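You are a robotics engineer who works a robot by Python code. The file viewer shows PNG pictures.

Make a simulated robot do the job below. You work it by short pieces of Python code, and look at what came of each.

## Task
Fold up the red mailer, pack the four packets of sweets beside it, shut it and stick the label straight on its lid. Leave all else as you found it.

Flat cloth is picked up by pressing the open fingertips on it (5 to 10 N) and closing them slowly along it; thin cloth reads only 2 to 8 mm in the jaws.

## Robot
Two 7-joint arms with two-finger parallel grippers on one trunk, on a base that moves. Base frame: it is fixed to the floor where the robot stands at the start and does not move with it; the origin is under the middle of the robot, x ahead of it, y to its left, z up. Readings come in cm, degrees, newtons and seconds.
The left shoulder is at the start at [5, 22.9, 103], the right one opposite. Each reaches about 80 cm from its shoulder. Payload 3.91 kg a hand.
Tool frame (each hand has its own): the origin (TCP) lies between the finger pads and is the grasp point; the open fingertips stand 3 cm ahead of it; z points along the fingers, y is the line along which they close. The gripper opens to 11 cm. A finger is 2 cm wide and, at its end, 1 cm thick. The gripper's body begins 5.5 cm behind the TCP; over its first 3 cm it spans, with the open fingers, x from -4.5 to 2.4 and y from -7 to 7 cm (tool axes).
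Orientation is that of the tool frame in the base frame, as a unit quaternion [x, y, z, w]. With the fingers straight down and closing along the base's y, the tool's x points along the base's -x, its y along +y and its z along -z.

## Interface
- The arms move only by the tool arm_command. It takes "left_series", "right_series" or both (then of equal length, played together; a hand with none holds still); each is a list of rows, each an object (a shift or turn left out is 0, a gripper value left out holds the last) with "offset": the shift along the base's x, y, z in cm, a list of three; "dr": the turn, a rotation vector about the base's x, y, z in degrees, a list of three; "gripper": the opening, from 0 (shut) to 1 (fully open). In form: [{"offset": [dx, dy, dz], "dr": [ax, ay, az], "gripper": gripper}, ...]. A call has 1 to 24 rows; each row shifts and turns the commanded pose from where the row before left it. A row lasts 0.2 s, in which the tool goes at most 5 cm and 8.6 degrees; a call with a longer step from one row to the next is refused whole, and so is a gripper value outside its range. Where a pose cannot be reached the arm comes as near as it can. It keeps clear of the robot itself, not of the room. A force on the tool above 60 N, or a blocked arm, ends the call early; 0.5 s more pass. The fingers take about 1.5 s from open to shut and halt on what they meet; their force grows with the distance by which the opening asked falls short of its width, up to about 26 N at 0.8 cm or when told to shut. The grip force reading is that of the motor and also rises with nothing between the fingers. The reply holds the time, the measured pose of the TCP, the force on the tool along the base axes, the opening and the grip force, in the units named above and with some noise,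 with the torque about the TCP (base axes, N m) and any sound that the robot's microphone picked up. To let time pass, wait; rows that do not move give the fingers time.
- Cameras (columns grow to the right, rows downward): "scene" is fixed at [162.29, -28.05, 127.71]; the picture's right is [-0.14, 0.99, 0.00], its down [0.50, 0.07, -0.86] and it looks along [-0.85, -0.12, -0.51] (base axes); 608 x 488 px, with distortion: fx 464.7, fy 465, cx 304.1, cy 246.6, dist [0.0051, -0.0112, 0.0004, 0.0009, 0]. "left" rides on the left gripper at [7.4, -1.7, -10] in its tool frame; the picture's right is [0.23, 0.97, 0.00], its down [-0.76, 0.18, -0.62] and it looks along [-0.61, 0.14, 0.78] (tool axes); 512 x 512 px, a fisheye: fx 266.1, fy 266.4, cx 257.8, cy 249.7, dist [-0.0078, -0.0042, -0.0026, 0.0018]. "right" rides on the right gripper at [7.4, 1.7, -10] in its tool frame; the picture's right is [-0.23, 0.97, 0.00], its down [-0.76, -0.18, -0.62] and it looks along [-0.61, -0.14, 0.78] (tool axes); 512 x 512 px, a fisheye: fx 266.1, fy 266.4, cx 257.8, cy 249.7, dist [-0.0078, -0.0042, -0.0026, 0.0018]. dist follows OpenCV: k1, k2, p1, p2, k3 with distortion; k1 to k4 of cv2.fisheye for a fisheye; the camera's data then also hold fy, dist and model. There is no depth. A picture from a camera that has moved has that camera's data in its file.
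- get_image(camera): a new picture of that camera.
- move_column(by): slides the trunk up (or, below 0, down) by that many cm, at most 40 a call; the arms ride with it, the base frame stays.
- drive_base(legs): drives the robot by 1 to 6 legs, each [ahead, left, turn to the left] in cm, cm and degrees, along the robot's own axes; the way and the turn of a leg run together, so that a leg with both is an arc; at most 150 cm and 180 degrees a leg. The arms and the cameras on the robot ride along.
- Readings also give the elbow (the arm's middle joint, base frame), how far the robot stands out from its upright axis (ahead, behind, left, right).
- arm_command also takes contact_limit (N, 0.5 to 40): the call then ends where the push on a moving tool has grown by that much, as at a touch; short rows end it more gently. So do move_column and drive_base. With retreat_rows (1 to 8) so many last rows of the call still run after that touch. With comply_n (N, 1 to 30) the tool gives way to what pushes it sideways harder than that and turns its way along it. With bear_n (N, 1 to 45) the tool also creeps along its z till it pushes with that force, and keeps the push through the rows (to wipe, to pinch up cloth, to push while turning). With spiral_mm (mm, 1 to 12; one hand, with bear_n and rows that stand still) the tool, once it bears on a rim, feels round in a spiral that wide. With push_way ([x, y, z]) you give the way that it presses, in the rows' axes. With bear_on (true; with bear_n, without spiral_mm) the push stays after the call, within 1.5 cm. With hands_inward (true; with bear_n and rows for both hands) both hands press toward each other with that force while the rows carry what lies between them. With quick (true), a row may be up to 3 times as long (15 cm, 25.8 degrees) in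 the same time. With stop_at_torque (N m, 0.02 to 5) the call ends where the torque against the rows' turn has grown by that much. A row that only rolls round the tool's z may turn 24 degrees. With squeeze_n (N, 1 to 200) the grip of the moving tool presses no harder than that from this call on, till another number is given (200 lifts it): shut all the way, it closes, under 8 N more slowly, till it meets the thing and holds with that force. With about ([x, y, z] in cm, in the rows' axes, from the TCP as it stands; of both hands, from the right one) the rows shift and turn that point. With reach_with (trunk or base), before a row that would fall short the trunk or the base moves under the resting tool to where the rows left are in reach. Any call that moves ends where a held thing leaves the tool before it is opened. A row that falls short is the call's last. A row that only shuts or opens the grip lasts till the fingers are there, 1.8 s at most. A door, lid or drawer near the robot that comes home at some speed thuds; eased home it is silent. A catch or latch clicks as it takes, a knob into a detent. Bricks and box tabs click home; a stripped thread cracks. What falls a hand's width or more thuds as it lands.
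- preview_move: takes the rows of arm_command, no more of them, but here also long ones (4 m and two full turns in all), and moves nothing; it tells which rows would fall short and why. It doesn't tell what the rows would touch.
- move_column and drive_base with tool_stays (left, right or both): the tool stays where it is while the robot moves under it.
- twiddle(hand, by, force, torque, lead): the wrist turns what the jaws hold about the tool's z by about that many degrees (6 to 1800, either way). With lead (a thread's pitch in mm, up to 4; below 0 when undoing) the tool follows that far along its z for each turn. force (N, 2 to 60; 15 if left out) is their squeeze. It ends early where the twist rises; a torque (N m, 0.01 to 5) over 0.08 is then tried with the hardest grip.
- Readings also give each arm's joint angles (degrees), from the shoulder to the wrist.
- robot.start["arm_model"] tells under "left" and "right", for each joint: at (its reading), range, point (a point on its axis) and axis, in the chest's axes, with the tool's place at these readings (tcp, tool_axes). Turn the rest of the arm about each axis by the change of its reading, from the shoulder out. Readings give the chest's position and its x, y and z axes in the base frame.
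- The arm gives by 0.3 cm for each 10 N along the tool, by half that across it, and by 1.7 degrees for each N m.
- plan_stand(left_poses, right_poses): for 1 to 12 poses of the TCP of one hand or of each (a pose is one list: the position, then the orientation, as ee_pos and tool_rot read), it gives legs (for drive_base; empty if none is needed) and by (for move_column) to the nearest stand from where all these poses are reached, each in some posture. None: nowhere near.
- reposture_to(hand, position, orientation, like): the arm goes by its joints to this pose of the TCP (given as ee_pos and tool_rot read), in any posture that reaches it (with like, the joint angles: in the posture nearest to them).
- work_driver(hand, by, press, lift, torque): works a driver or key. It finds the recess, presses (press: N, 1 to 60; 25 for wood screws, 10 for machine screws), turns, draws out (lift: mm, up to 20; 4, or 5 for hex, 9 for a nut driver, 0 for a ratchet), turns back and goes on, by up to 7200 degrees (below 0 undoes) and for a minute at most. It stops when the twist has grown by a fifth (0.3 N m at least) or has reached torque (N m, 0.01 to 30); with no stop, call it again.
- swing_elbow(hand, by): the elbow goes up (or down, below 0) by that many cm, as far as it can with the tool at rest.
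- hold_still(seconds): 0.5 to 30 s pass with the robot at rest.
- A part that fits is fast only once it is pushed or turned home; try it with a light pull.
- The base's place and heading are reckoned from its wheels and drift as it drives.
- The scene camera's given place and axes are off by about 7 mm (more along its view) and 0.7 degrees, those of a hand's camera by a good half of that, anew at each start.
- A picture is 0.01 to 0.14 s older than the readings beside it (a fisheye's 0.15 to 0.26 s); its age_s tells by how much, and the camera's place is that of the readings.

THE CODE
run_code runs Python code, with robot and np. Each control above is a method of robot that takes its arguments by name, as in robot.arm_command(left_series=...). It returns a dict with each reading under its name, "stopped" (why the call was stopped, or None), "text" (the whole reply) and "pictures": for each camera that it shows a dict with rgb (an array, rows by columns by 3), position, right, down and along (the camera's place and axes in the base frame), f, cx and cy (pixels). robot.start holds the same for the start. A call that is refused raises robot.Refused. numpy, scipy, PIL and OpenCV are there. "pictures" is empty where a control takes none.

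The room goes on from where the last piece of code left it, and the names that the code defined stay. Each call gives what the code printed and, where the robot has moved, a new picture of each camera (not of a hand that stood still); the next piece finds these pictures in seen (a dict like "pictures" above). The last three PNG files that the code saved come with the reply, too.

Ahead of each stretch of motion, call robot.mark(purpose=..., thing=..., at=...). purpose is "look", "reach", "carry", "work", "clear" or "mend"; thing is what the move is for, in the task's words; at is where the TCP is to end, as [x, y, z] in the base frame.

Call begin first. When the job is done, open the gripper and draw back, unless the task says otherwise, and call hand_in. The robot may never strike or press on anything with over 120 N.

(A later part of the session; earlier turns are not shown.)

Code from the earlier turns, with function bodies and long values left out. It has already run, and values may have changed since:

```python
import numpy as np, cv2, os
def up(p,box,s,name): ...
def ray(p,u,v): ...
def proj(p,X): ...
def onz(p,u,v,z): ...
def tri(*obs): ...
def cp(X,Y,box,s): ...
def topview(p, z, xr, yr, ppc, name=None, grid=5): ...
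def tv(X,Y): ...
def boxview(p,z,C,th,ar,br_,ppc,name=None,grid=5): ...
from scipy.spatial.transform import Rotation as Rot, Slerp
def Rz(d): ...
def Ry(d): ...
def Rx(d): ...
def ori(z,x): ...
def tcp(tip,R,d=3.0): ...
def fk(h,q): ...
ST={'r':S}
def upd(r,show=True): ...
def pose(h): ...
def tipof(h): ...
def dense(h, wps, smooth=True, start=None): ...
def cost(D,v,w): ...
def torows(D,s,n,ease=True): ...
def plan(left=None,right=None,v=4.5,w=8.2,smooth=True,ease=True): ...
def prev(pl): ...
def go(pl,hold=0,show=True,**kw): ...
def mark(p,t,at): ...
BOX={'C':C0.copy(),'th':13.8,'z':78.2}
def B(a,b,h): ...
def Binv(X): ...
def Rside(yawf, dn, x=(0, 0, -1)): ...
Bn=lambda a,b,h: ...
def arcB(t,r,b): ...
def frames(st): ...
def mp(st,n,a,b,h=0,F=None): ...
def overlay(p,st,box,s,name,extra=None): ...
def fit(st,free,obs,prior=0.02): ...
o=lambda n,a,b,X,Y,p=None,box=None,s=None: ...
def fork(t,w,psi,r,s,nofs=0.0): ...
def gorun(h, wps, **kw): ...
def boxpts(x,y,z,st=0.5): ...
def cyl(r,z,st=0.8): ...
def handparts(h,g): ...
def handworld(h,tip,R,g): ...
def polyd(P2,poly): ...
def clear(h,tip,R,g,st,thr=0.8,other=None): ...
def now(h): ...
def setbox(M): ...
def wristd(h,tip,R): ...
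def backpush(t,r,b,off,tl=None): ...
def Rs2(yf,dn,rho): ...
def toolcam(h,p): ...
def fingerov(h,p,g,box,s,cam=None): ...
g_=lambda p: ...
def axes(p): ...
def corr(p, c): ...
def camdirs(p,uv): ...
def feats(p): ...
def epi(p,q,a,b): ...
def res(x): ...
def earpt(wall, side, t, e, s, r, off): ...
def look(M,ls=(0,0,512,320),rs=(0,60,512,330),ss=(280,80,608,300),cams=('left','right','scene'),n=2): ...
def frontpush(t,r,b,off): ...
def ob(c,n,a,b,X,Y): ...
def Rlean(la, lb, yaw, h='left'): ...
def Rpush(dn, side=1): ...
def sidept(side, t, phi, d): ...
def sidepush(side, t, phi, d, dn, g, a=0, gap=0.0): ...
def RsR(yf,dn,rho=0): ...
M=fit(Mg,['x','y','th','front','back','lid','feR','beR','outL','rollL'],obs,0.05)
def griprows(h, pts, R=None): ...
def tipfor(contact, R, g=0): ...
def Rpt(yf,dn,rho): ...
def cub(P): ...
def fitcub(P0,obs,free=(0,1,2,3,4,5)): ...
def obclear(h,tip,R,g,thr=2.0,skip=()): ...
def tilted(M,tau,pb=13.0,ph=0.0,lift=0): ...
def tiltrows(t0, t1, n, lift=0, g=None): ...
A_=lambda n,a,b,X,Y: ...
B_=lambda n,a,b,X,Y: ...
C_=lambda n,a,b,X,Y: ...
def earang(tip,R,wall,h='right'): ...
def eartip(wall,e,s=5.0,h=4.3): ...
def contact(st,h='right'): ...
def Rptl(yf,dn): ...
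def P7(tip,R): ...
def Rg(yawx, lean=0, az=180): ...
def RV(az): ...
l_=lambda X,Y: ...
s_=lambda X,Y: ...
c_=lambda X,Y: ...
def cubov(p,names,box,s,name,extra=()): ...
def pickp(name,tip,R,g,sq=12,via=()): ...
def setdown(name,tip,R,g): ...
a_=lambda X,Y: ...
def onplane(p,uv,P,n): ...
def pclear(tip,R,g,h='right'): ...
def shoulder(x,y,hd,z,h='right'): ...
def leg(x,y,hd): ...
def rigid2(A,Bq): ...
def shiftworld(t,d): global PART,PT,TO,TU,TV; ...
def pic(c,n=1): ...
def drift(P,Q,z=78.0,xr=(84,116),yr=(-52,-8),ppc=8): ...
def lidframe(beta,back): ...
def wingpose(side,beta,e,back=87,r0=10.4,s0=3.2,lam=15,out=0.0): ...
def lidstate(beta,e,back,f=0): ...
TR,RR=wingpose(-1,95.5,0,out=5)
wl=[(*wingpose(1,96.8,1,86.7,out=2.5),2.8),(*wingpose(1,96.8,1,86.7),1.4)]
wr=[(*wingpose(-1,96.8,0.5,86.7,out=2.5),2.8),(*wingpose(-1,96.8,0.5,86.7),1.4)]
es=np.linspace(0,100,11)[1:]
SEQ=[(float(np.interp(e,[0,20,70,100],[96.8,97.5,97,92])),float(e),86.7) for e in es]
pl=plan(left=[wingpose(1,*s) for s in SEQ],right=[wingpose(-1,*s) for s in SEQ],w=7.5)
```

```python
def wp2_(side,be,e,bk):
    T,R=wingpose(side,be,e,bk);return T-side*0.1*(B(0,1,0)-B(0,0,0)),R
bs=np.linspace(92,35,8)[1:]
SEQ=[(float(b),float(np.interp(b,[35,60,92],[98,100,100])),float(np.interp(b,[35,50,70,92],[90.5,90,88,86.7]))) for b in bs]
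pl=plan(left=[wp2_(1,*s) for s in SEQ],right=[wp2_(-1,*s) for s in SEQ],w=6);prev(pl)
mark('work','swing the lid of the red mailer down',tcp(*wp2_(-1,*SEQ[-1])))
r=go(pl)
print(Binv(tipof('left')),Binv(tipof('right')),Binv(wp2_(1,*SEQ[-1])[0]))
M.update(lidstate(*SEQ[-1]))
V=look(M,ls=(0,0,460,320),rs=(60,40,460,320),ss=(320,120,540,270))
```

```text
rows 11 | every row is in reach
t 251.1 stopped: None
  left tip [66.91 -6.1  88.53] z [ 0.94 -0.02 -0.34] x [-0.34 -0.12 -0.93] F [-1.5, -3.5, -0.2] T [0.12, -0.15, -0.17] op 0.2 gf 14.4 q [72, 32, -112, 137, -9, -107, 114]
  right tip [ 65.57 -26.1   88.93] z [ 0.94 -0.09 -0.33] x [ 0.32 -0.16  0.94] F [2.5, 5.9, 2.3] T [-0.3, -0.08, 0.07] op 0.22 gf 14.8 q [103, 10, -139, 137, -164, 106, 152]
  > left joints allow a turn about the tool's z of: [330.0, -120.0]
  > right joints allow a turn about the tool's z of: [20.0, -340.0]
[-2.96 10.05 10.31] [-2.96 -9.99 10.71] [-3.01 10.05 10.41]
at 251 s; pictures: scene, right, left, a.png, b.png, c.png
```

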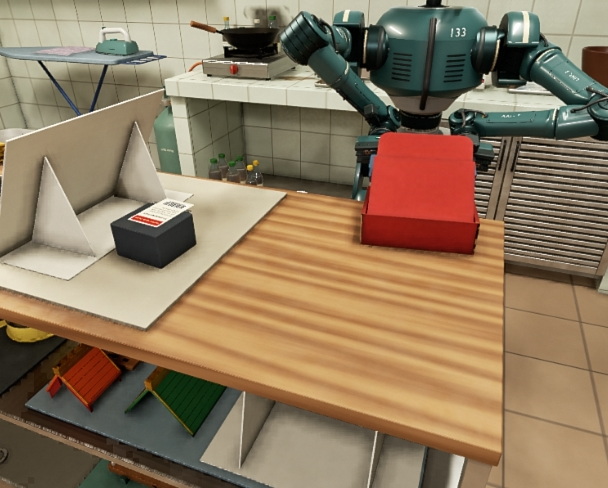

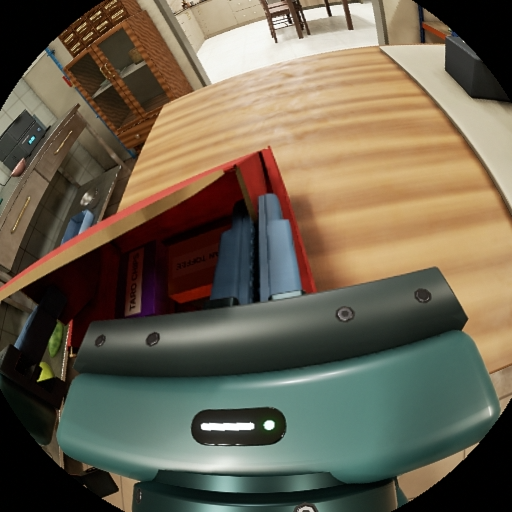

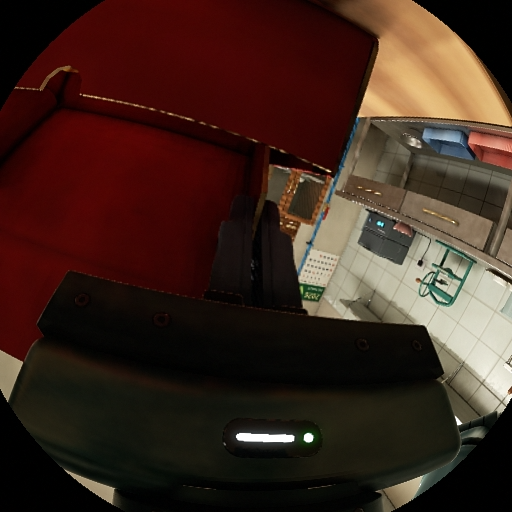

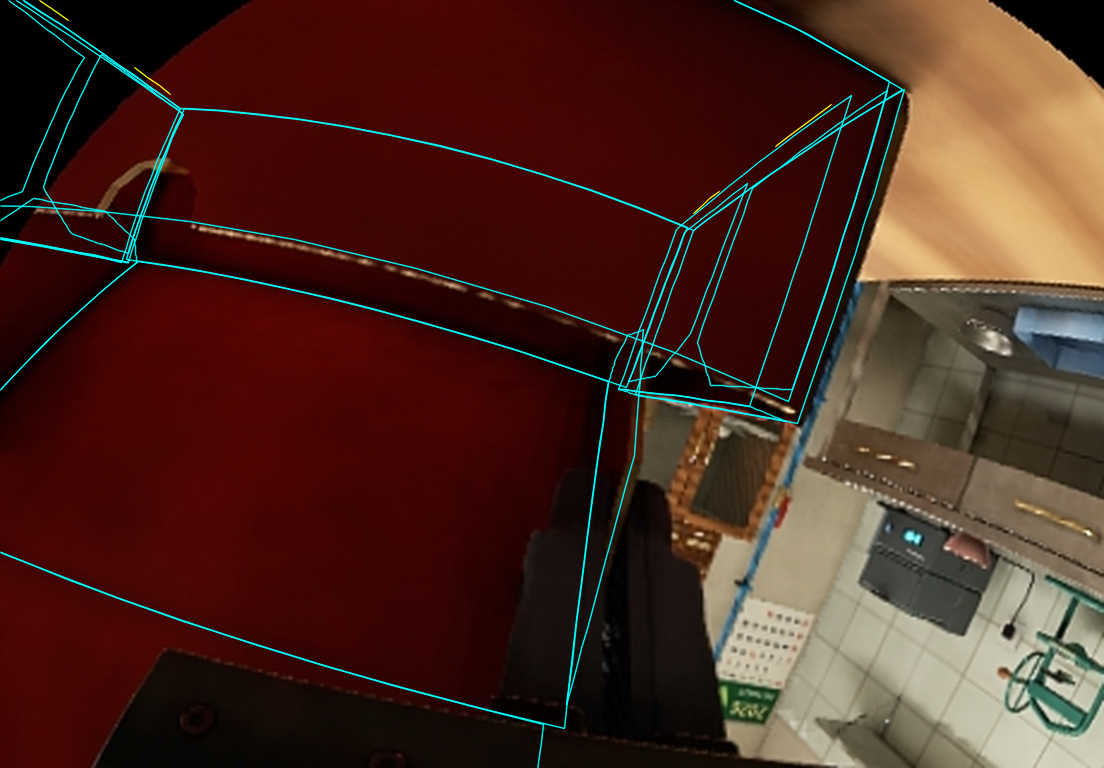

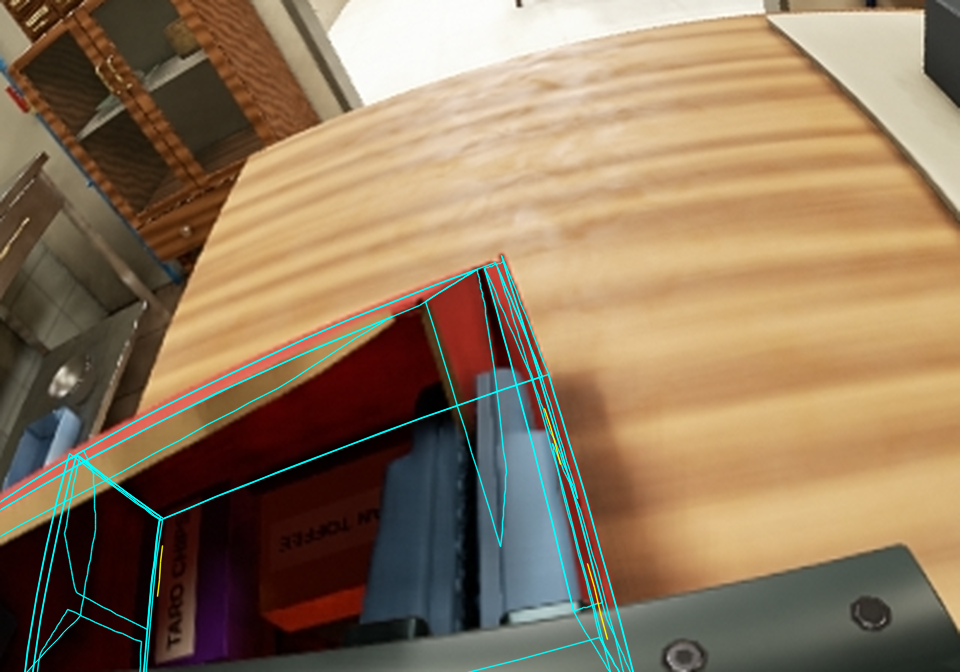

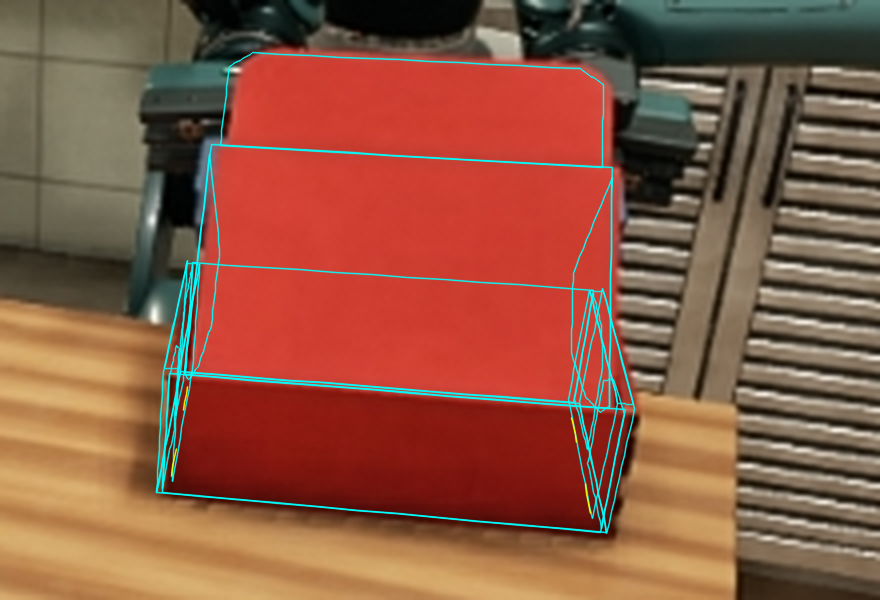

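```python
def flappt(beta,f,sp,back=90.5,b=0):
    H,rh,sh=lidframe(beta,back);F=np.radians(f);e=rh*np.cos(F)+sh*np.sin(F);n=rh*np.sin(F)-sh*np.cos(F)
    return H+14.4*rh+sp*e+np.array([0,b,0]),e,n
def Rfp(pitch,yaw=0,roll=0):
    p=np.radians(pitch);y=np.radians(yaw);return Rz(BOX['th'])*ori([np.cos(p)*np.cos(y),np.cos(p)*np.sin(y),-np.sin(p)],[-np.sin(p),0,-np.cos(p)])*Rz(roll)
def flaptip(beta,f,sp,R,back=90.5,b=4,gap=0,g=0):
    # sp: place of the tip's centre along the flap; nearest corner touches the outer face
    P,e,n=flappt(beta,f,sp,back,b);Rb=Rz(-BOX['th'])*R
    C=Rb.apply(np.array([[sx*.9,sy*(g/2+.9),0] for sx in(1,-1) for sy in(1,-1)]))
    return B(*(P+n*(0.22+gap-(C@n).min())))
tl=tipof('left');R0l=pose('left')[1];z0=R0l.apply([0,0,1]);bh=B(0,1,0)-B(0,0,0)
Rf=Rfp(58)
for yaw in(0,10,18):
    wl=[(tl+0.4*bh,R0l,2.4),(tl-3.0*z0+0.8*bh,Slerp([0,1],Rot.concatenate([R0l,Rfp(24,yaw)]))(0.5),2.4),(B(-6,12.6,14),Rfp(33,yaw),1.5),(B(-6.3,12.4,19.3),Rfp(47,yaw),0),(B(-7.5,8.5,21),Rfp(55,yaw/2),0),(flaptip(35,0,4.6,Rf,gap=0.8),Rf,0)]
    D=dense('left',wl)
    print(yaw,min(wristd('left',D[0][i]+D[1][i].apply([0,0,3]),D[1][i]) for i in range(0,600,10)),[(i,c) for i in list(range(100,600,25))+[599] for c in [clear('left',D[0][i]+D[1][i].apply([0,0,3]),D[1][i],D[2][i],M,thr=0.7,other=now('right'))] if c])
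    prev(plan(left=wl))
print(ST['r']['left_elbow'],ST['r']['right_elbow'],ST['r']['chest position'])
```

```text
0 20.3 [(250, ['f-/flap 0.5']), (275, ['f-/flap 0.5']), (300, ['f-/flap 0.6']), (599, ['f+/flap 0.7', 'f-/flap 0.7'])]
rows 9 | left hand would fall short: row 4, 5, 6 (row 4: joint 4 at its end (1 is at the shoulder); short by 2.7 cm and 8.0 degrees; another posture of the arm reaches the last pose; with reach_with the robot looks for a place from which the rows are in reach)
10 22.2 [(250, ['f-/flap 0.4']), (275, ['f-/flap 0.0']), (300, ['f-/flap 0.1']), (325, ['f-/flap 0.3']), (599, ['f+/flap 0.7', 'f-/flap 0.7'])]
rows 9 | left hand would fall short: row 4, 5, 6, 8 (row 4: joint 4, 6 at its end (1 is at the shoulder); short by 0.7 cm and 2.0 degrees; another posture of the arm reaches the last pose; with reach_with the robot looks for a place from which the rows are in reach)
18 24.2 [(125, ['f-/wingL 0.7']), (150, ['f-/wingL 0.7']), (275, ['f-/flap 0.2']), (300, ['f-/flap 0.0']), (325, ['f-/flap 0.0']), (350, ['f-/flap 0.2']), (599, ['f+/flap 0.7', 'f-/flap 0.7'])]
rows 10 | left hand would fall short: row 6, 7, 8, 9 (row 6: the arm would meet the robot's body; short by 1.2 cm and 3.0 degrees; another posture of the arm reaches the last pose; with reach_with the robot looks for a place from which the rows are in reach)
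[56.67, 22.07, 101.91] [56.98, -42.82, 116.43] [23.65, -13.5, 110.96]
at 251 s; pictures: scene
```

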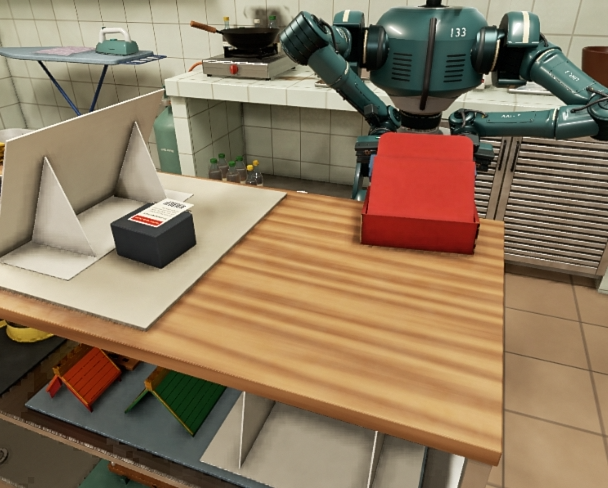

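```python
def Rll(la,lb):  # wrist leans by la toward the robot and lb to the left; camera toward the robot
    return Rlean(-la,lb,0)
def tryl(wl,st=M,other=None,thr=0.6):
    D=dense('left',wl);Ts=D[0]+D[1].apply([0,0,3])
    print('  minw',min(wristd('left',Ts[i],D[1][i]) for i in range(0,600,10)),[(i,c) for i in range(60,580,25) for c in [clear('left',Ts[i],D[1][i],D[2][i],st,thr=thr,other=now('right'))] if c]);print('  ',end='');prev(plan(left=wl))
Rf=Rll(18,15);end=(flaptip(35,0,4.6,Rf,gap=0.8),Rf,0)
print('A');tryl([(tl+0.4*bh,R0l,2.4),(tl-2.8*z0+0.8*bh,Slerp([0,1],Rot.concatenate([R0l,Rfp(26,14)]))(0.6),2.4),(B(-5.5,12.8,12.5),Rfp(36,16),1.5),(B(-5.2,13.2,16.5),Rfp(55,14),0),(B(-5.8,12.8,19.5),Rll(20,2),0),(B(-7.2,8.5,20.8),Rll(18,10),0),end])
print('B');tryl([(tl+0.4*bh,R0l,2.4),(tl-2.8*z0+0.8*bh,Rfp(16,0,-6),2.4),(B(-5.0,15,10.5),Rfp(16,-15),1.5),(B(-2,18,12),Rfp(30,-35),0),(B(-2,17,17),Rll(35,35),0),(B(-5.5,12,20.5),Rll(22,25),0),(B(-7.2,8,20.8),Rll(18,18),0),end])
print('C');tryl([(tl+0.4*bh,R0l,2.4),(tl-2.8*z0+0.8*bh,R0l,2.4),(B(-4.5,15,11),Rfp(22,4),1.5),(B(0,18.5,13),Rfp(36,2),0),(B(-1,18,18),Rfp(58,0),0),(B(-5.5,12,20.5),Rll(20,10),0),(B(-7.2,8,20.8),Rll(18,14),0),end])
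```

```text
A
  minw 24.3 [(60, ['f-/wingL 0.5']), (85, ['f-/wingL 0.5']), (110, ['f-/wingL 0.3']), (135, ['f-/wingL 0.2']), (160, ['f-/wingL 0.2']), (185, ['f-/wingL 0.6', 'body/flap 0.3']), (210, ['body/flap 0.1']), (235, ['f-/flap 0.1', 'body/flap 0.4']), (260, ['f-/flap 0.1']), (285, ['f-/flap 0.4'])]
  rows 12 | left hand would fall short: row 6, 7, 8, 9, 10, 11 (row 6: the arm would meet the robot's body; short by 0.9 cm and 3.0 degrees; another posture of the arm reaches the last pose; with reach_with the robot looks for a place from which the rows are in reach)
B
  minw 22.3 []
  rows 16 | left hand would fall short: row 4, 5, 6, 7, 8, 9, 10, 11, 12, 13, 14 (row 4: joint 4 at its end (1 is at the shoulder); short by 1.8 cm and 5.0 degrees; another posture of the arm reaches the last pose; with reach_with the robot looks for a place from which the rows are in reach)
C
  minw 22.6 [(60, ['f-/wingL 0.4'])]
  rows 13 | every row is in reach
at 251 s; pictures: scene
```

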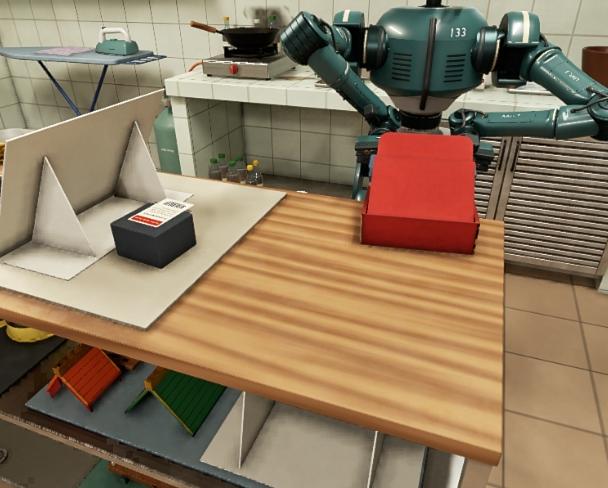

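```python
Rf=Rll(18,12)
def fpush(beta,f,back=90.5,b=4,gap=0,R=None,s1=5.35):
    # rolling contact: the robot-side corner bears at s1 first, then the far corner 1.8 nearer the crease
    R=R or Rf;P,e,n=flappt(beta,f,0,back,b);Rb=Rz(-BOX['th'])*R;x=Rb.apply([1,0,0])*0.9
    sp=s1-x@e if x@n<0 else (s1-1.8)+x@e
    return flaptip(beta,f,sp,R,back,b,gap),R,0
wlC=[(tl+0.4*bh,R0l,2.4),(tl-3.2*z0+0.8*bh,R0l,2.4),(B(-5.3,14.6,11.2),Rfp(21,4),1.5),(B(0,18.5,13),Rfp(36,2),0),(B(-1,18,18),Rfp(58,0),0),(B(-5.5,12,20.8),Rll(20,10),0),(B(-7.4,7.5,21.0),Rf,0),fpush(35,0,gap=0.7)]
tryl(wlC)
FS=[(35,0),(35,11),(35,22),(35,40),(34,55),(33.5,70),(33,85),(32,98),(30,107),(26,110),(21,108)]
for s in FS:
    w=fpush(*s);st=lidstate(s[0],90,90.5,s[1]);print(s,np.round(Binv(w[0]),2),'flap tip',np.round(Binv(mp(st,'flap',35.2,0,-0.3)),2),wristd('left',w[0],w[1]),clear('left',*w,st,thr=1.0))
prev(plan(left=wlC+[fpush(*s) for s in FS]+[(B(-9,4,9),Rf),(B(-8,3,14),Rf),(B(-4.8,1,13),Rf),(B(-5.3,1,6.5),Rf)]))
tr=tipof('right');R0r=pose('right')[1];zr=R0r.apply([0,0,1])
def Rtop(pitch,yaw=0):
    p=np.radians(pitch);y=np.radians(yaw);return Rz(BOX['th'])*ori([np.cos(p)*np.cos(y),np.cos(p)*np.sin(y),-np.sin(p)],[np.sin(p),0,np.cos(p)])
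Rbr=Rtop(88)
wr=[(tr-0.4*bh,R0r,2.4),(tr-3.2*zr-0.8*bh,R0r,2.4),(B(-5.3,-14.6,11.2),Rtop(21,-4),2.4),(B(0,-18.5,12),Rtop(36,-2),3),(B(7,-17,13),Rtop(62),6),(B(11,-8,11.5),Rtop(82),9),(B(10.3,0.5,8),Rbr,9.5),(B(8.8,1,4.5),Rbr,9.5)]
st=lidstate(35,90,90.5,22);D=dense('right',wr);Ts=D[0]+D[1].apply([0,0,3]);oth=('left',*fpush(35,22))
print([(i,c) for i in list(range(0,600,25))+[599] for c in [clear('right',Ts[i],D[1][i],D[2][i],st,thr=0.8,other=oth)] if c]);prev(plan(right=wr))
```

```text
minw 22.1 []
  rows 13 | left hand would fall short: row 4 (row 4: joint 4 at its end (1 is at the shoulder); short by 2.0 cm and 3.0 degrees; another posture of the arm reaches the last pose; with reach_with the robot looks for a place from which the rows are in reach)
(35, 0) [-7.77  4.   18.95] flap tip [-9.49 -0.   19.2 ] 30.8 ['f+/flap 0.0', 'f-/flap 0.0']
(35, 11) [-8.33  4.   18.11] flap tip [-10.14  -0.    18.17] 30.1 ['f+/flap 0.0', 'f-/flap 0.1']
(35, 22) [-8.72  4.   17.17] flap tip [-10.58  -0.    17.03] 29.6 ['f+/flap 0.0', 'f-/flap 0.1']
(35, 40) [-8.96  4.   15.51] flap tip [-10.81  -0.    15.05] 29.2 ['f+/flap 0.0', 'f-/flap 0.1']
(34, 55) [-8.91  4.   13.93] flap tip [-10.64   0.    13.11] 29.1 ['f+/flap 0.0', 'f-/flap 0.1']
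(33.5, 70) [-8.6   4.   12.92] flap tip [-9.95  0.   11.46] 29.3 ['f+/flap 0.0', 'f-/flap 0.1']
(33, 85) [-8.05  4.   12.03] flap tip [-8.88 -0.   10.07] 29.8 ['f+/flap 0.0', 'f-/flap 0.0']
(32, 98) [-7.45  4.   11.29] flap tip [-7.73  0.    9.  ] 30.3 ['f+/flap 0.0', 'f-/flap 0.0']
(30, 107) [-7.04  4.   10.58] flap tip [-6.85 -0.    8.13] 30.7 ['f+/flap 0.0', 'f-/flap 0.0']
(26, 110) [-7.07  4.    9.59] flap tip [-6.57 -0.    7.08] 30.8 ['f+/flap 0.0', 'f-/flap 0.0']
(21, 108) [-7.38  4.    8.41] flap tip [-6.74  0.    5.88] 30.6 ['f+/flap 0.0', 'f-/flap 0.0']
rows 20 | left hand would fall short: row 4 (row 4: joint 4 at its end (1 is at the shoulder); short by 2.0 cm and 3.0 degrees; another posture of the arm reaches the last pose; with reach_with the robot looks for a place from which the rows are in reach)
[(0, ['f+/wingR 0.0', 'f-/wingR 0.5', 'body/flap 0.0']), (75, ['f-/wingR 0.6']), (125, ['body/flap 0.7']), (599, ['f+/back 0.1', 'f+/lid 0.3', 'f-/back 0.1', 'f-/lid 0.3'])]
rows 15 | right hand would fall short: row 4 (row 4: joint 4, 5 at its end (1 is at the shoulder); short by 2.0 cm and 3.0 degrees; another posture of the arm reaches the last pose; with reach_with the robot looks for a place from which the rows are in reach)
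at 251 s; pictures: scene
```

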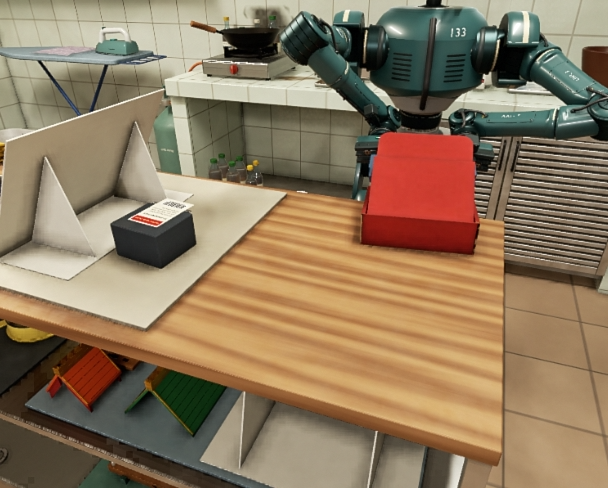

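```python
def exitL(y2,y3,p3,y4,p4,b4,a4):
    return [(tl+0.4*bh,R0l,2.4),(tl-2.9*z0+0.9*bh,Rfp(19,y2,-6),2.4),(B(-5.2,14.2,11.0),Rfp(p3,y3),1.5),(B(a4,b4,11.6),Rfp(p4,y4),0),(B(0.3,18.8,15),Rfp(44,2),0),(B(-1.5,17.5,18.5),Rfp(60,0),0),(B(-5.5,12,20.8),Rll(20,10),0),(B(-7.4,7.5,21.0),Rf,0),fpush(35,0,gap=0.7)]
for par in((4,12,18,6,22,18.8,-1.5),(5,14,17,8,20,19,-2),(3,10,15,5,18,18.5,-2)):
    print(par);tryl(exitL(*par))
def exitR(y2,y3,p3,y4,p4,b4,a4):
    return [(tr-0.4*bh,R0r,2.4),(tr-2.9*zr-0.9*bh,Rtop(19,-y2)*Rz(6),2.4),(B(-5.2,-14.2,11.0),Rtop(p3,-y3),2.4),(B(a4,-b4,11.3),Rtop(p4,-y4),3),(B(3,-19,12),Rtop(40,-2),4),(B(8,-16.5,12.5),Rtop(62),6),(B(11,-8,11.3),Rtop(82),9),(B(10.3,0.5,8),Rbr,9.5),(B(8.8,1,4.5),Rbr,9.5)]
st=lidstate(35,90,90.5,15);oth=('left',*fpush(35,15))
for par in((4,12,18,6,22,18.8,-1.5),(5,14,17,8,20,19,-2),(3,10,21,5,25,18.5,-2)):
    wr=exitR(*par);D=dense('right',wr);Ts=D[0]+D[1].apply([0,0,3])
    print(par,min(wristd('right',Ts[i],D[1][i]) for i in range(0,600,10)),[(i,c) for i in list(range(0,590,20)) for c in [clear('right',Ts[i],D[1][i],D[2][i],st,thr=0.6,other=oth)] if c]);prev(plan(right=wr))
print((Rfp(20).inv()*R0l).as_rotvec(degrees=True),(Rtop(20).inv()*R0r).as_rotvec(degrees=True))
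```

```text
(4, 12, 18, 6, 22, 18.8, -1.5)
  minw 23.7 [(60, ['f-/wingL 0.4'])]
  rows 14 | every row is in reach
(5, 14, 17, 8, 20, 19, -2)
  minw 23.6 [(60, ['f-/wingL 0.4'])]
  rows 15 | every row is in reach
(3, 10, 15, 5, 18, 18.5, -2)
  minw 23.5 [(60, ['f-/wingL 0.5'])]
  rows 15 | every row is in reach
(4, 12, 18, 6, 22, 18.8, -1.5) 23.5 [(0, ['f+/wingR 0.0', 'f-/wingR 0.5']), (60, ['f-/wingR 0.3'])]
rows 16 | right hand would fall short: row 5 (row 5: joint 3, 5 at its end (1 is at the shoulder); short by 2.0 cm and 2.0 degrees; another posture of the arm reaches the last pose; with reach_with the robot looks for a place from which the rows are in reach)
(5, 14, 17, 8, 20, 19, -2) 23.7 [(0, ['f+/wingR 0.0', 'f-/wingR 0.5']), (60, ['f-/wingR 0.3'])]
rows 17 | right hand would fall short: row 5 (row 5: joint 3, 5 at its end (1 is at the shoulder); short by 0.4 cm and 0.0 degrees; another posture of the arm reaches the last pose; with reach_with the robot looks for a place from which the rows are in reach)
(3, 10, 21, 5, 25, 18.5, -2) 22.8 [(0, ['f+/wingR 0.0', 'f-/wingR 0.5']), (60, ['f-/wingR 0.4'])]
rows 16 | right hand would fall short: row 5 (row 5: joint 3, 4, 5 at its end (1 is at the shoulder); short by 1.5 cm and 2.0 degrees; another posture of the arm reaches the last pose; with reach_with the robot looks for a place from which the rows are in reach)
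[-2.2   0.   -8.14] [-1.66  0.63  7.8 ]
at 251 s; pictures: scene
```

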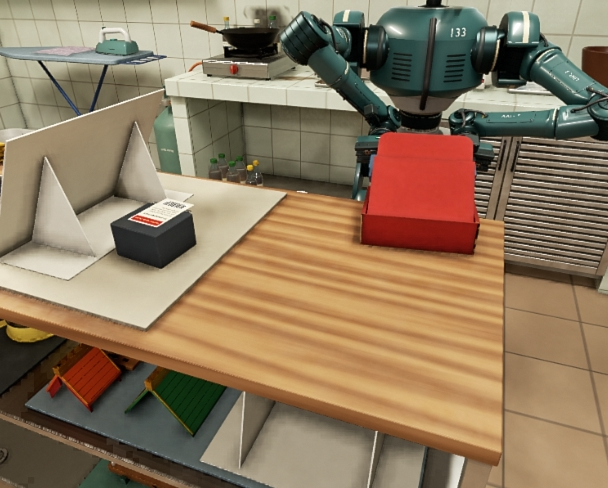

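```python
wl=exitL(4,12,18,6,22,18.8,-1.5)
pl=plan(left=wl[1:]);first={'offset':(0.3*bh).tolist(),'gripper':2.4/11}
pl=plan(left=wl);pl['left_series']=[{'gripper':2.2/11}]+pl['left_series'];pl['left_series'][1]['gripper']=2.4/11
prev(pl)
mark('reach','front flap of the lid of the red mailer',tcp(*wl[-1][:2]))
r=go(pl)
print(Binv(tipof('left')),Binv(tipof('right')),Binv(wl[-1][0]))
M.update(wingL=89)
V=look(M,ls=(0,0,512,320),rs=(0,40,460,320),ss=(320,100,540,270))
```

```text
rows 15 | every row is in reach
t 253.4 stopped: stopped in row 7 (left hand): the force on the tool passed its limit at 63 N (the readings are from after the stop); the commanded pose is now the measured one
  left tip [66.81 -0.98 89.71] z [ 0.93 -0.03 -0.37] x [-0.37  0.04 -0.93] F [0.1, 0.4, 0.1] T [0.02, 0.0, 0.01] op 3.28 gf 0.0 q [53, 48, -91, 143, -16, -96, 88]
  right tip [ 65.43 -24.19  88.93] z [ 0.94 -0.04 -0.35] x [ 0.34 -0.15  0.93] F [0.0, -0.2, -0.5] T [-0.01, 0.0, 0.01] op 1.91 gf 0.0 q [103, 9, -138, 136, -165, 104, 151]
  > left joints allow a turn about the tool's z of: [310.0, -150.0]
  > stops so far: 1, the hardest at 63 N
  > stopped in row 7 (left hand): the force on the tool passed its limit at 63 N (the readings are from after the stop); the commanded pose is now the measured one
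[-3.39 15.16 11.49] [-3.23 -8.09 10.71] [-7.37  4.   19.52]
at 254 s; hardest force stop 63 N; pictures: scene, right, left, a.png, b.png, c.png
```

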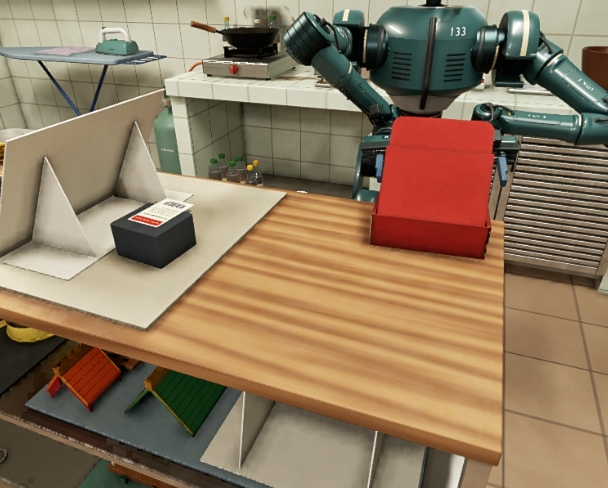

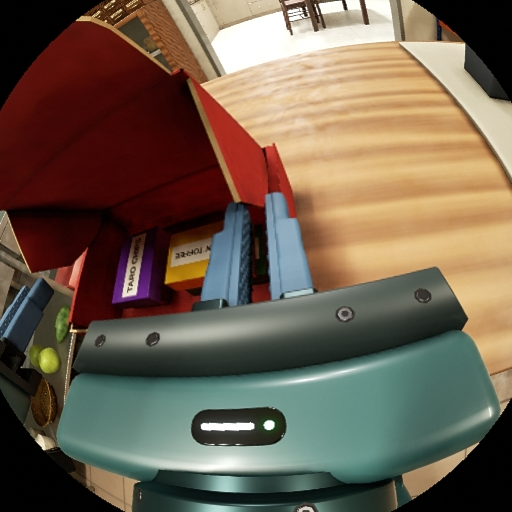

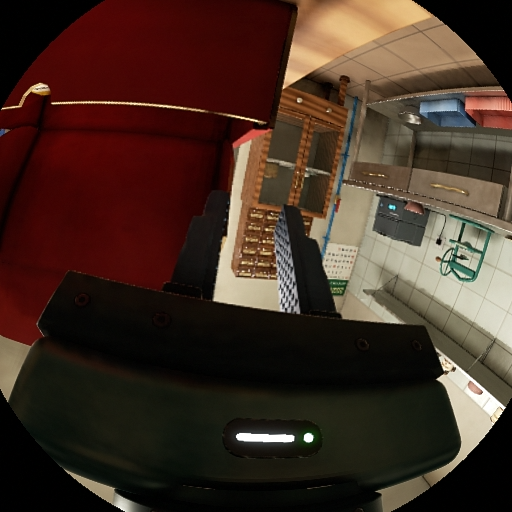

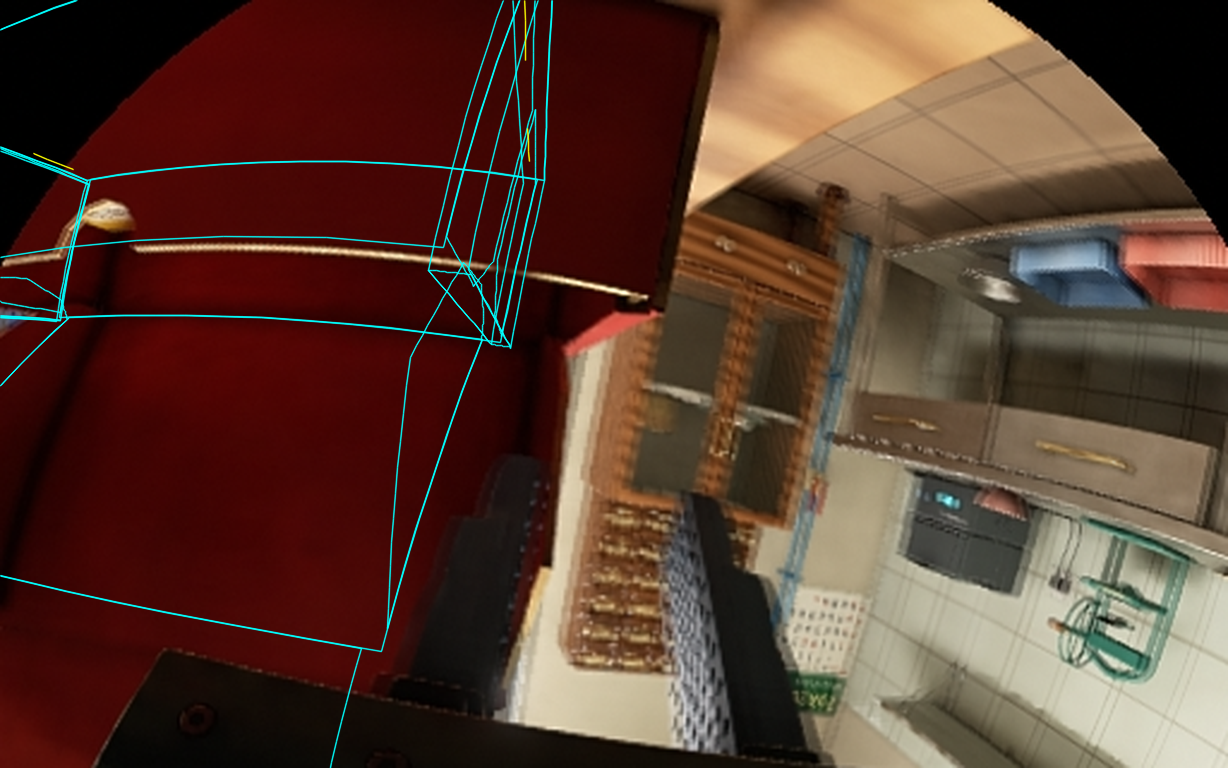

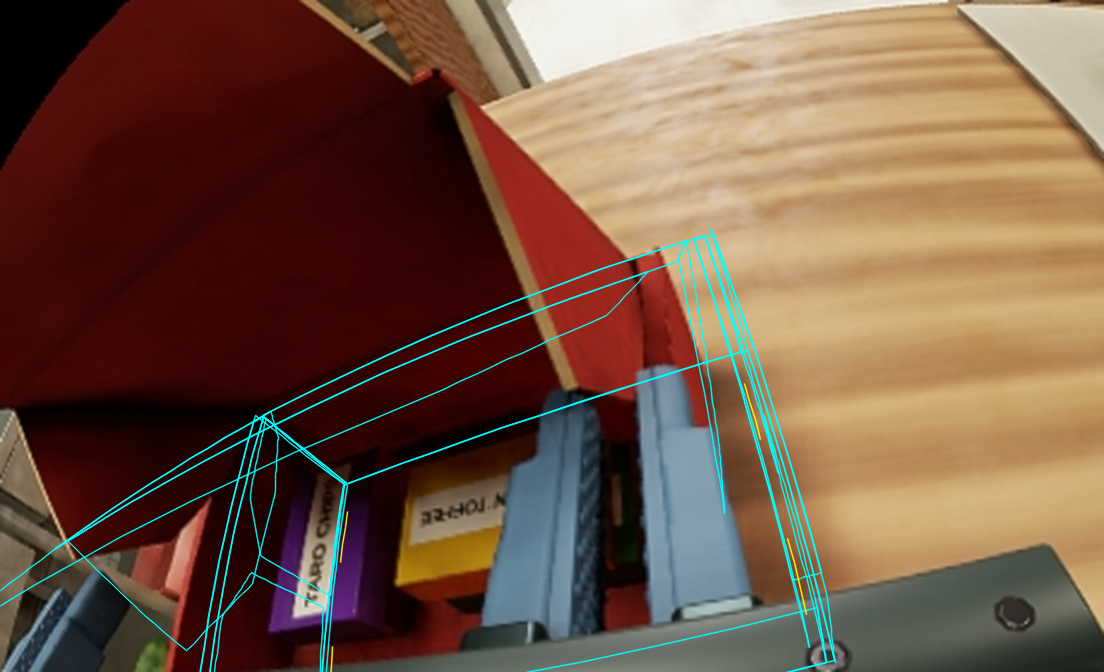

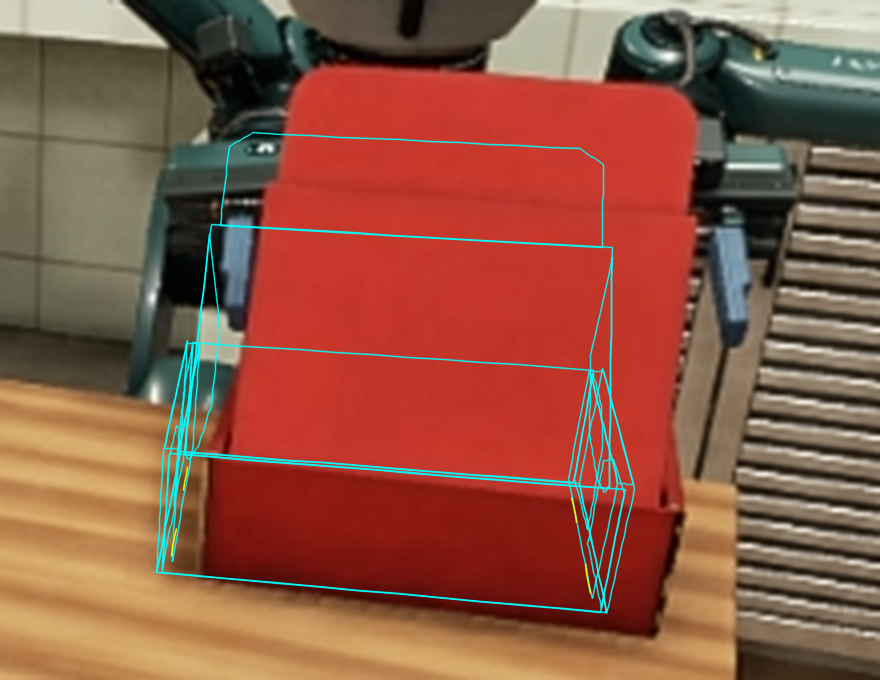

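```python
Lp=pic('left',4);Rp=pic('right',4);Sp=pic('scene',8)
up(g_(Lp),(0,0,400,330),3,'a.png');up(g_(Rp),(0,0,340,360),3.2,'b.png');up(g_(Sp),(350,105,530,270),6.5,'c.png')
print(ST['r']['text'])
```

```text
time_s: 253.4
left_ee_pos: [64.02, -0.89, 90.82]
left_tool_rot: [0.027, 0.827, 0.0, 0.562]
left_force: [0.1, 0.4, 0.1]
left_ft_torque: [0.02, 0.0, 0.01]
left_opening: 3.28
left_finger_force: 0.0
left_joint angles: [53.2, 48.4, -91.4, 143.2, -16.3, -96.2, 88.3]
left_elbow: [48.97, 29.6, 98.18]
right_ee_pos: [62.62, -24.07, 89.97]
right_tool_rot: [0.817, -0.075, 0.57, -0.028]
right_force: [0.0, -0.2, -0.5]
right_ft_torque: [-0.01, 0.0, 0.01]
right_opening: 1.91
right_finger_force: 0.0
right_joint angles: [102.6, 9.1, -137.6, 136.2, -164.6, 104.3, 151.0]
right_elbow: [57.49, -42.13, 116.31]
left joints allow a turn about the tool's z of: [310.0, -150.0]
trunk travel left (down, up): [-33.1, 17.2]
robot x, y, heading: [23.75, -13.76, -3.5]
stands out: [42.8, 29.5, 50.7, 33.6]
chest position: [23.73, -13.61, 111.1]
chest axes: [[0.9983, -0.0591, 0.0002], [0.0591, 0.9983, 0.0], [-0.0002, 0.0001, 1.0]]
stops so far: 1, the hardest at 63 N
stopped in row 7 (left hand): the force on the tool passed its limit at 63 N (the readings are from after the stop); the commanded pose is now the measured one
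at 254 s; pictures: a.png, b.png, c.png
```

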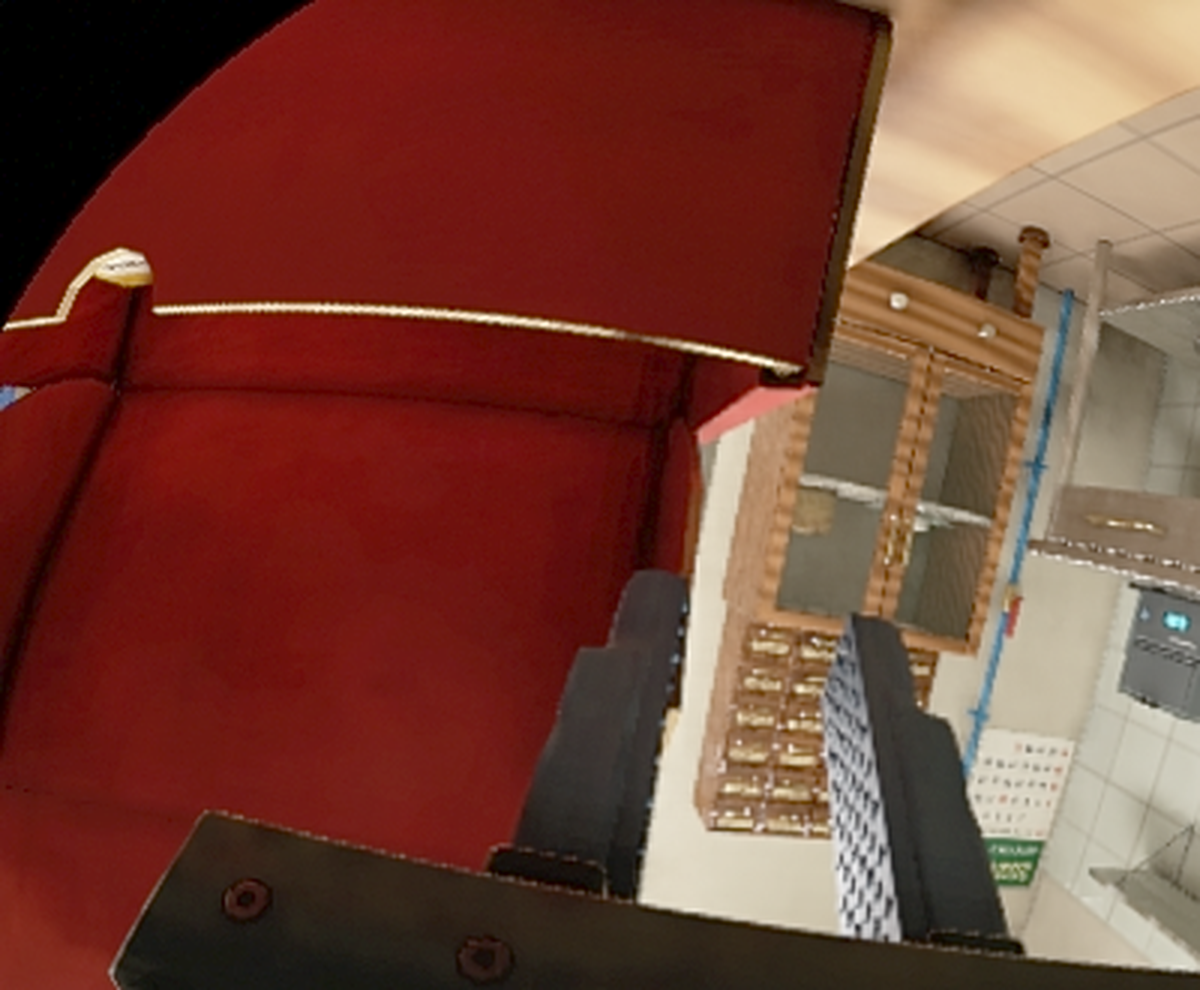

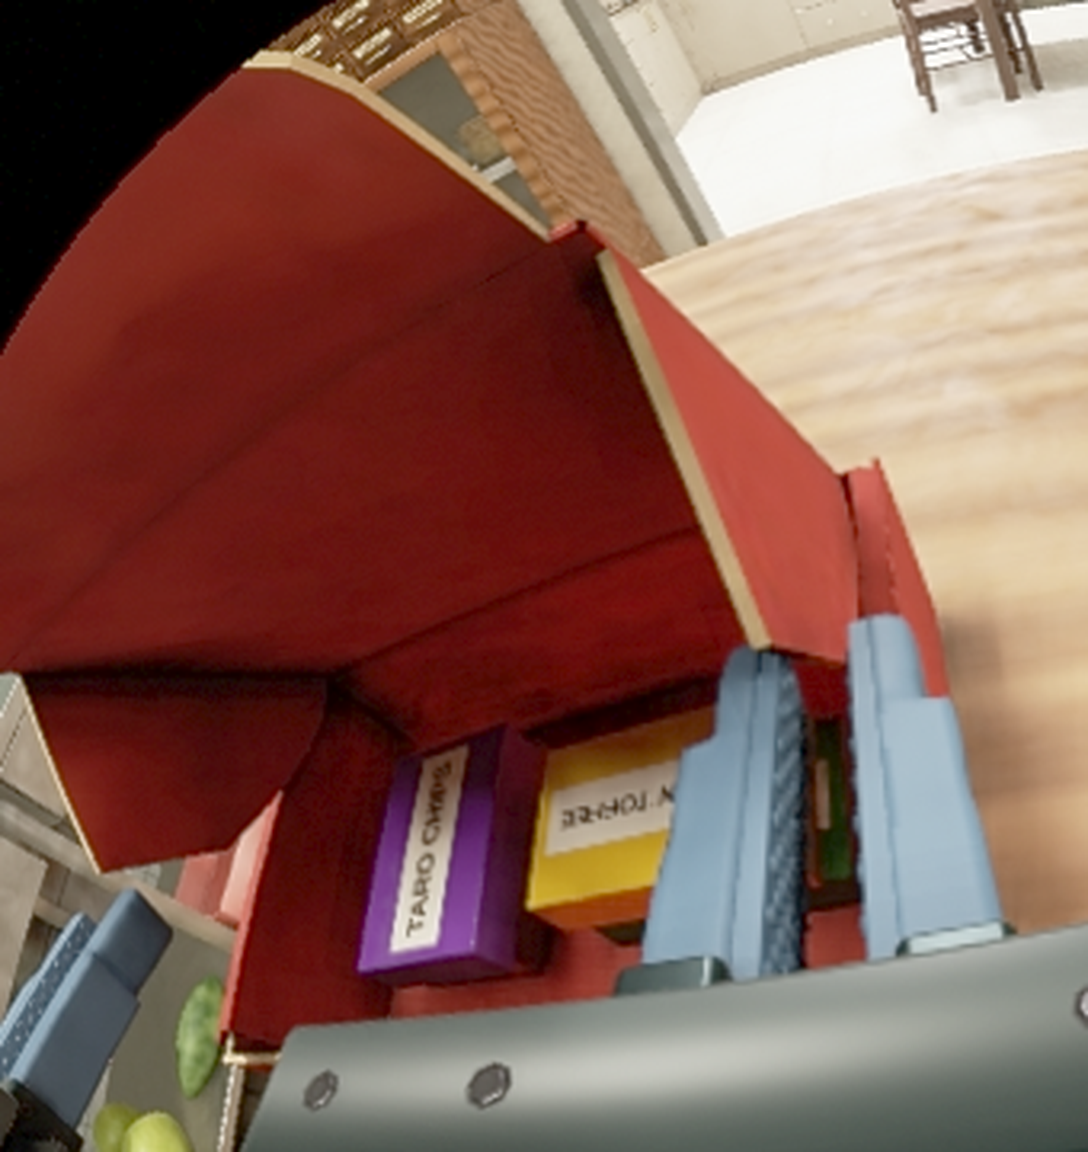

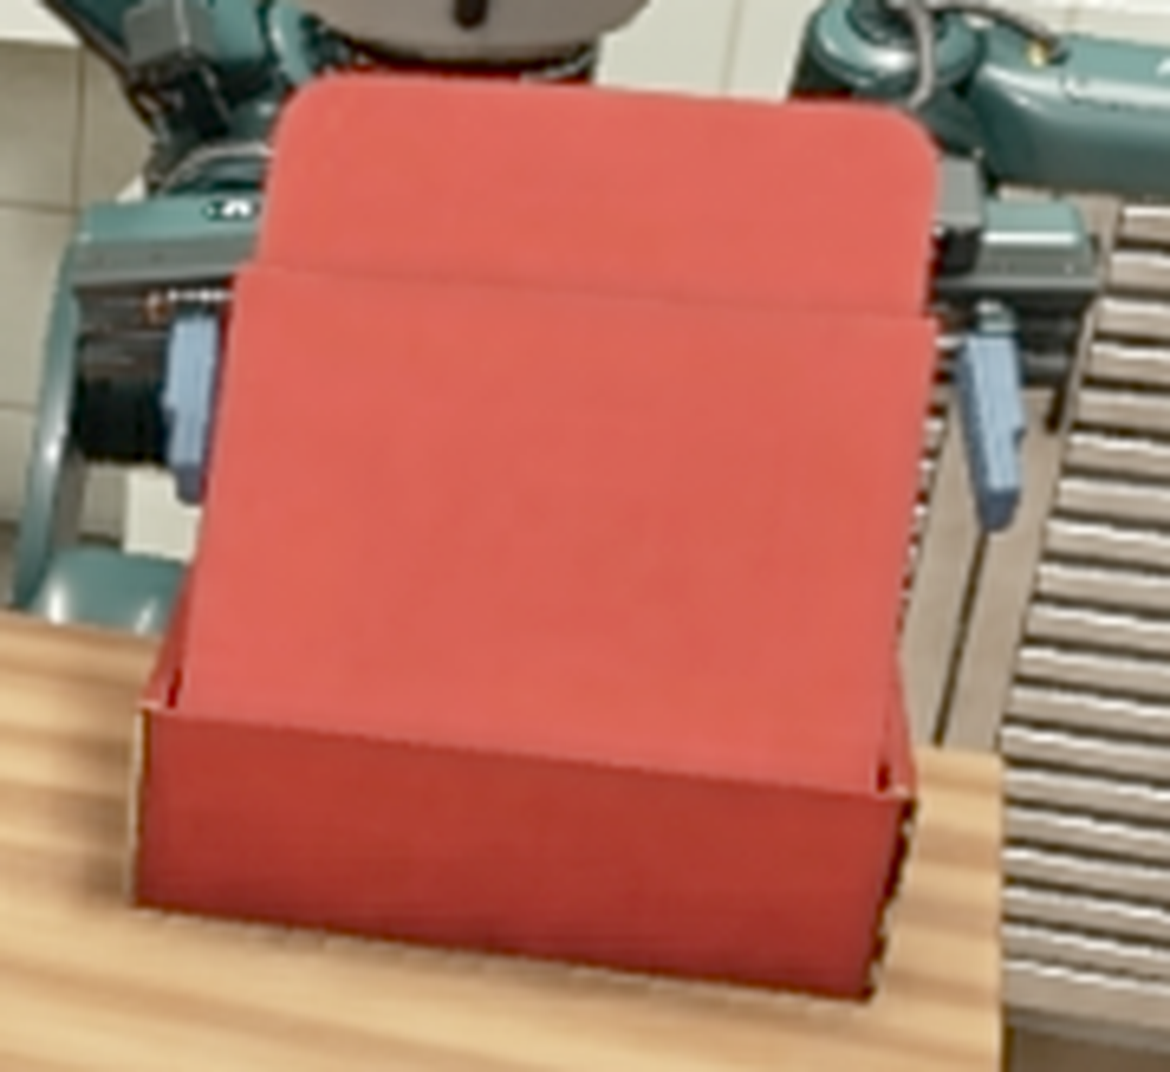

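```python
A_=lambda n,a,b,X,Y:(Lp,n,a,b,*cp(X,Y,(0,0),3))
B_=lambda n,a,b,X,Y:(Rp,n,a,b,*cp(X,Y,(0,0),3.2))
C_=lambda n,a,b,X,Y:(Sp,n,a,b,*cp(X,Y,(350,105),6.5))
obs=[C_('base',7.4,-11.55,137,900),C_('base',7.4,11.55,868,996),C_('lid',28.85,-10.5,238,270),C_('lid',28.85,10.5,936,324),C_('lid',14.45,-10.5,180,708),C_('lid',14.45,10.5,878,788),
A_('front',-14.35,11.25,795,372),A_('base',-7.4,11.55,880,22),A_('lid',14.45,-10.5,120,390),A_('lid',14.45,10.5,660,430),
B_('wingR',28.2,-10.5,600,258),B_('wingR',26,-16.55,757,648),B_('wingL',28.2,10.5,22,678),B_('wingL',26,16.55,102,873),B_('lid',28.85,-10.5,583,230),B_('front',-14.35,11.25,228,1058),B_('lid',14.45,10.5,328,678)]
M0=dict(M);M0.update(y=M['y']+3,lid=35,wingL=88,wingR=88)
M2=fit(M0,['x','y','th','front','back','lid','wingL','wingR'],obs);print('beta',180-M2['back']-M2['lid'])
overlay(g_(Lp),M2,(0,0,400,330),3,'a.png');overlay(g_(Rp),M2,(0,0,340,360),3.2,'b.png');overlay(g_(Sp),M2,(350,105,530,270),6.5,'c.png')
```

```text
{'x': 69.96, 'y': -13.56, 'th': -7.58, 'front': 85.39, 'back': 92.6, 'lid': 31.61, 'wingL': 89.56, 'wingR': 87.48} res [[-1.0, 0.0], [0.6, -0.7], [0.1, -1.2], [-0.1, -1.6], [-0.1, -0.2], [0.0, -0.9], [-0.3, -1.6], [0.8, 0.6], [0.4, 1.4], [4.7, 2.9], [1.4, -1.9], [0.1, 0.5], [-1.5, -0.8], [0.2, 0.5], [-0.2, 0.6], [-1.2, -0.4], [0.6, -0.7]]
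beta 55.79630844527552
at 254 s; pictures: a.png, b.png, c.png
```

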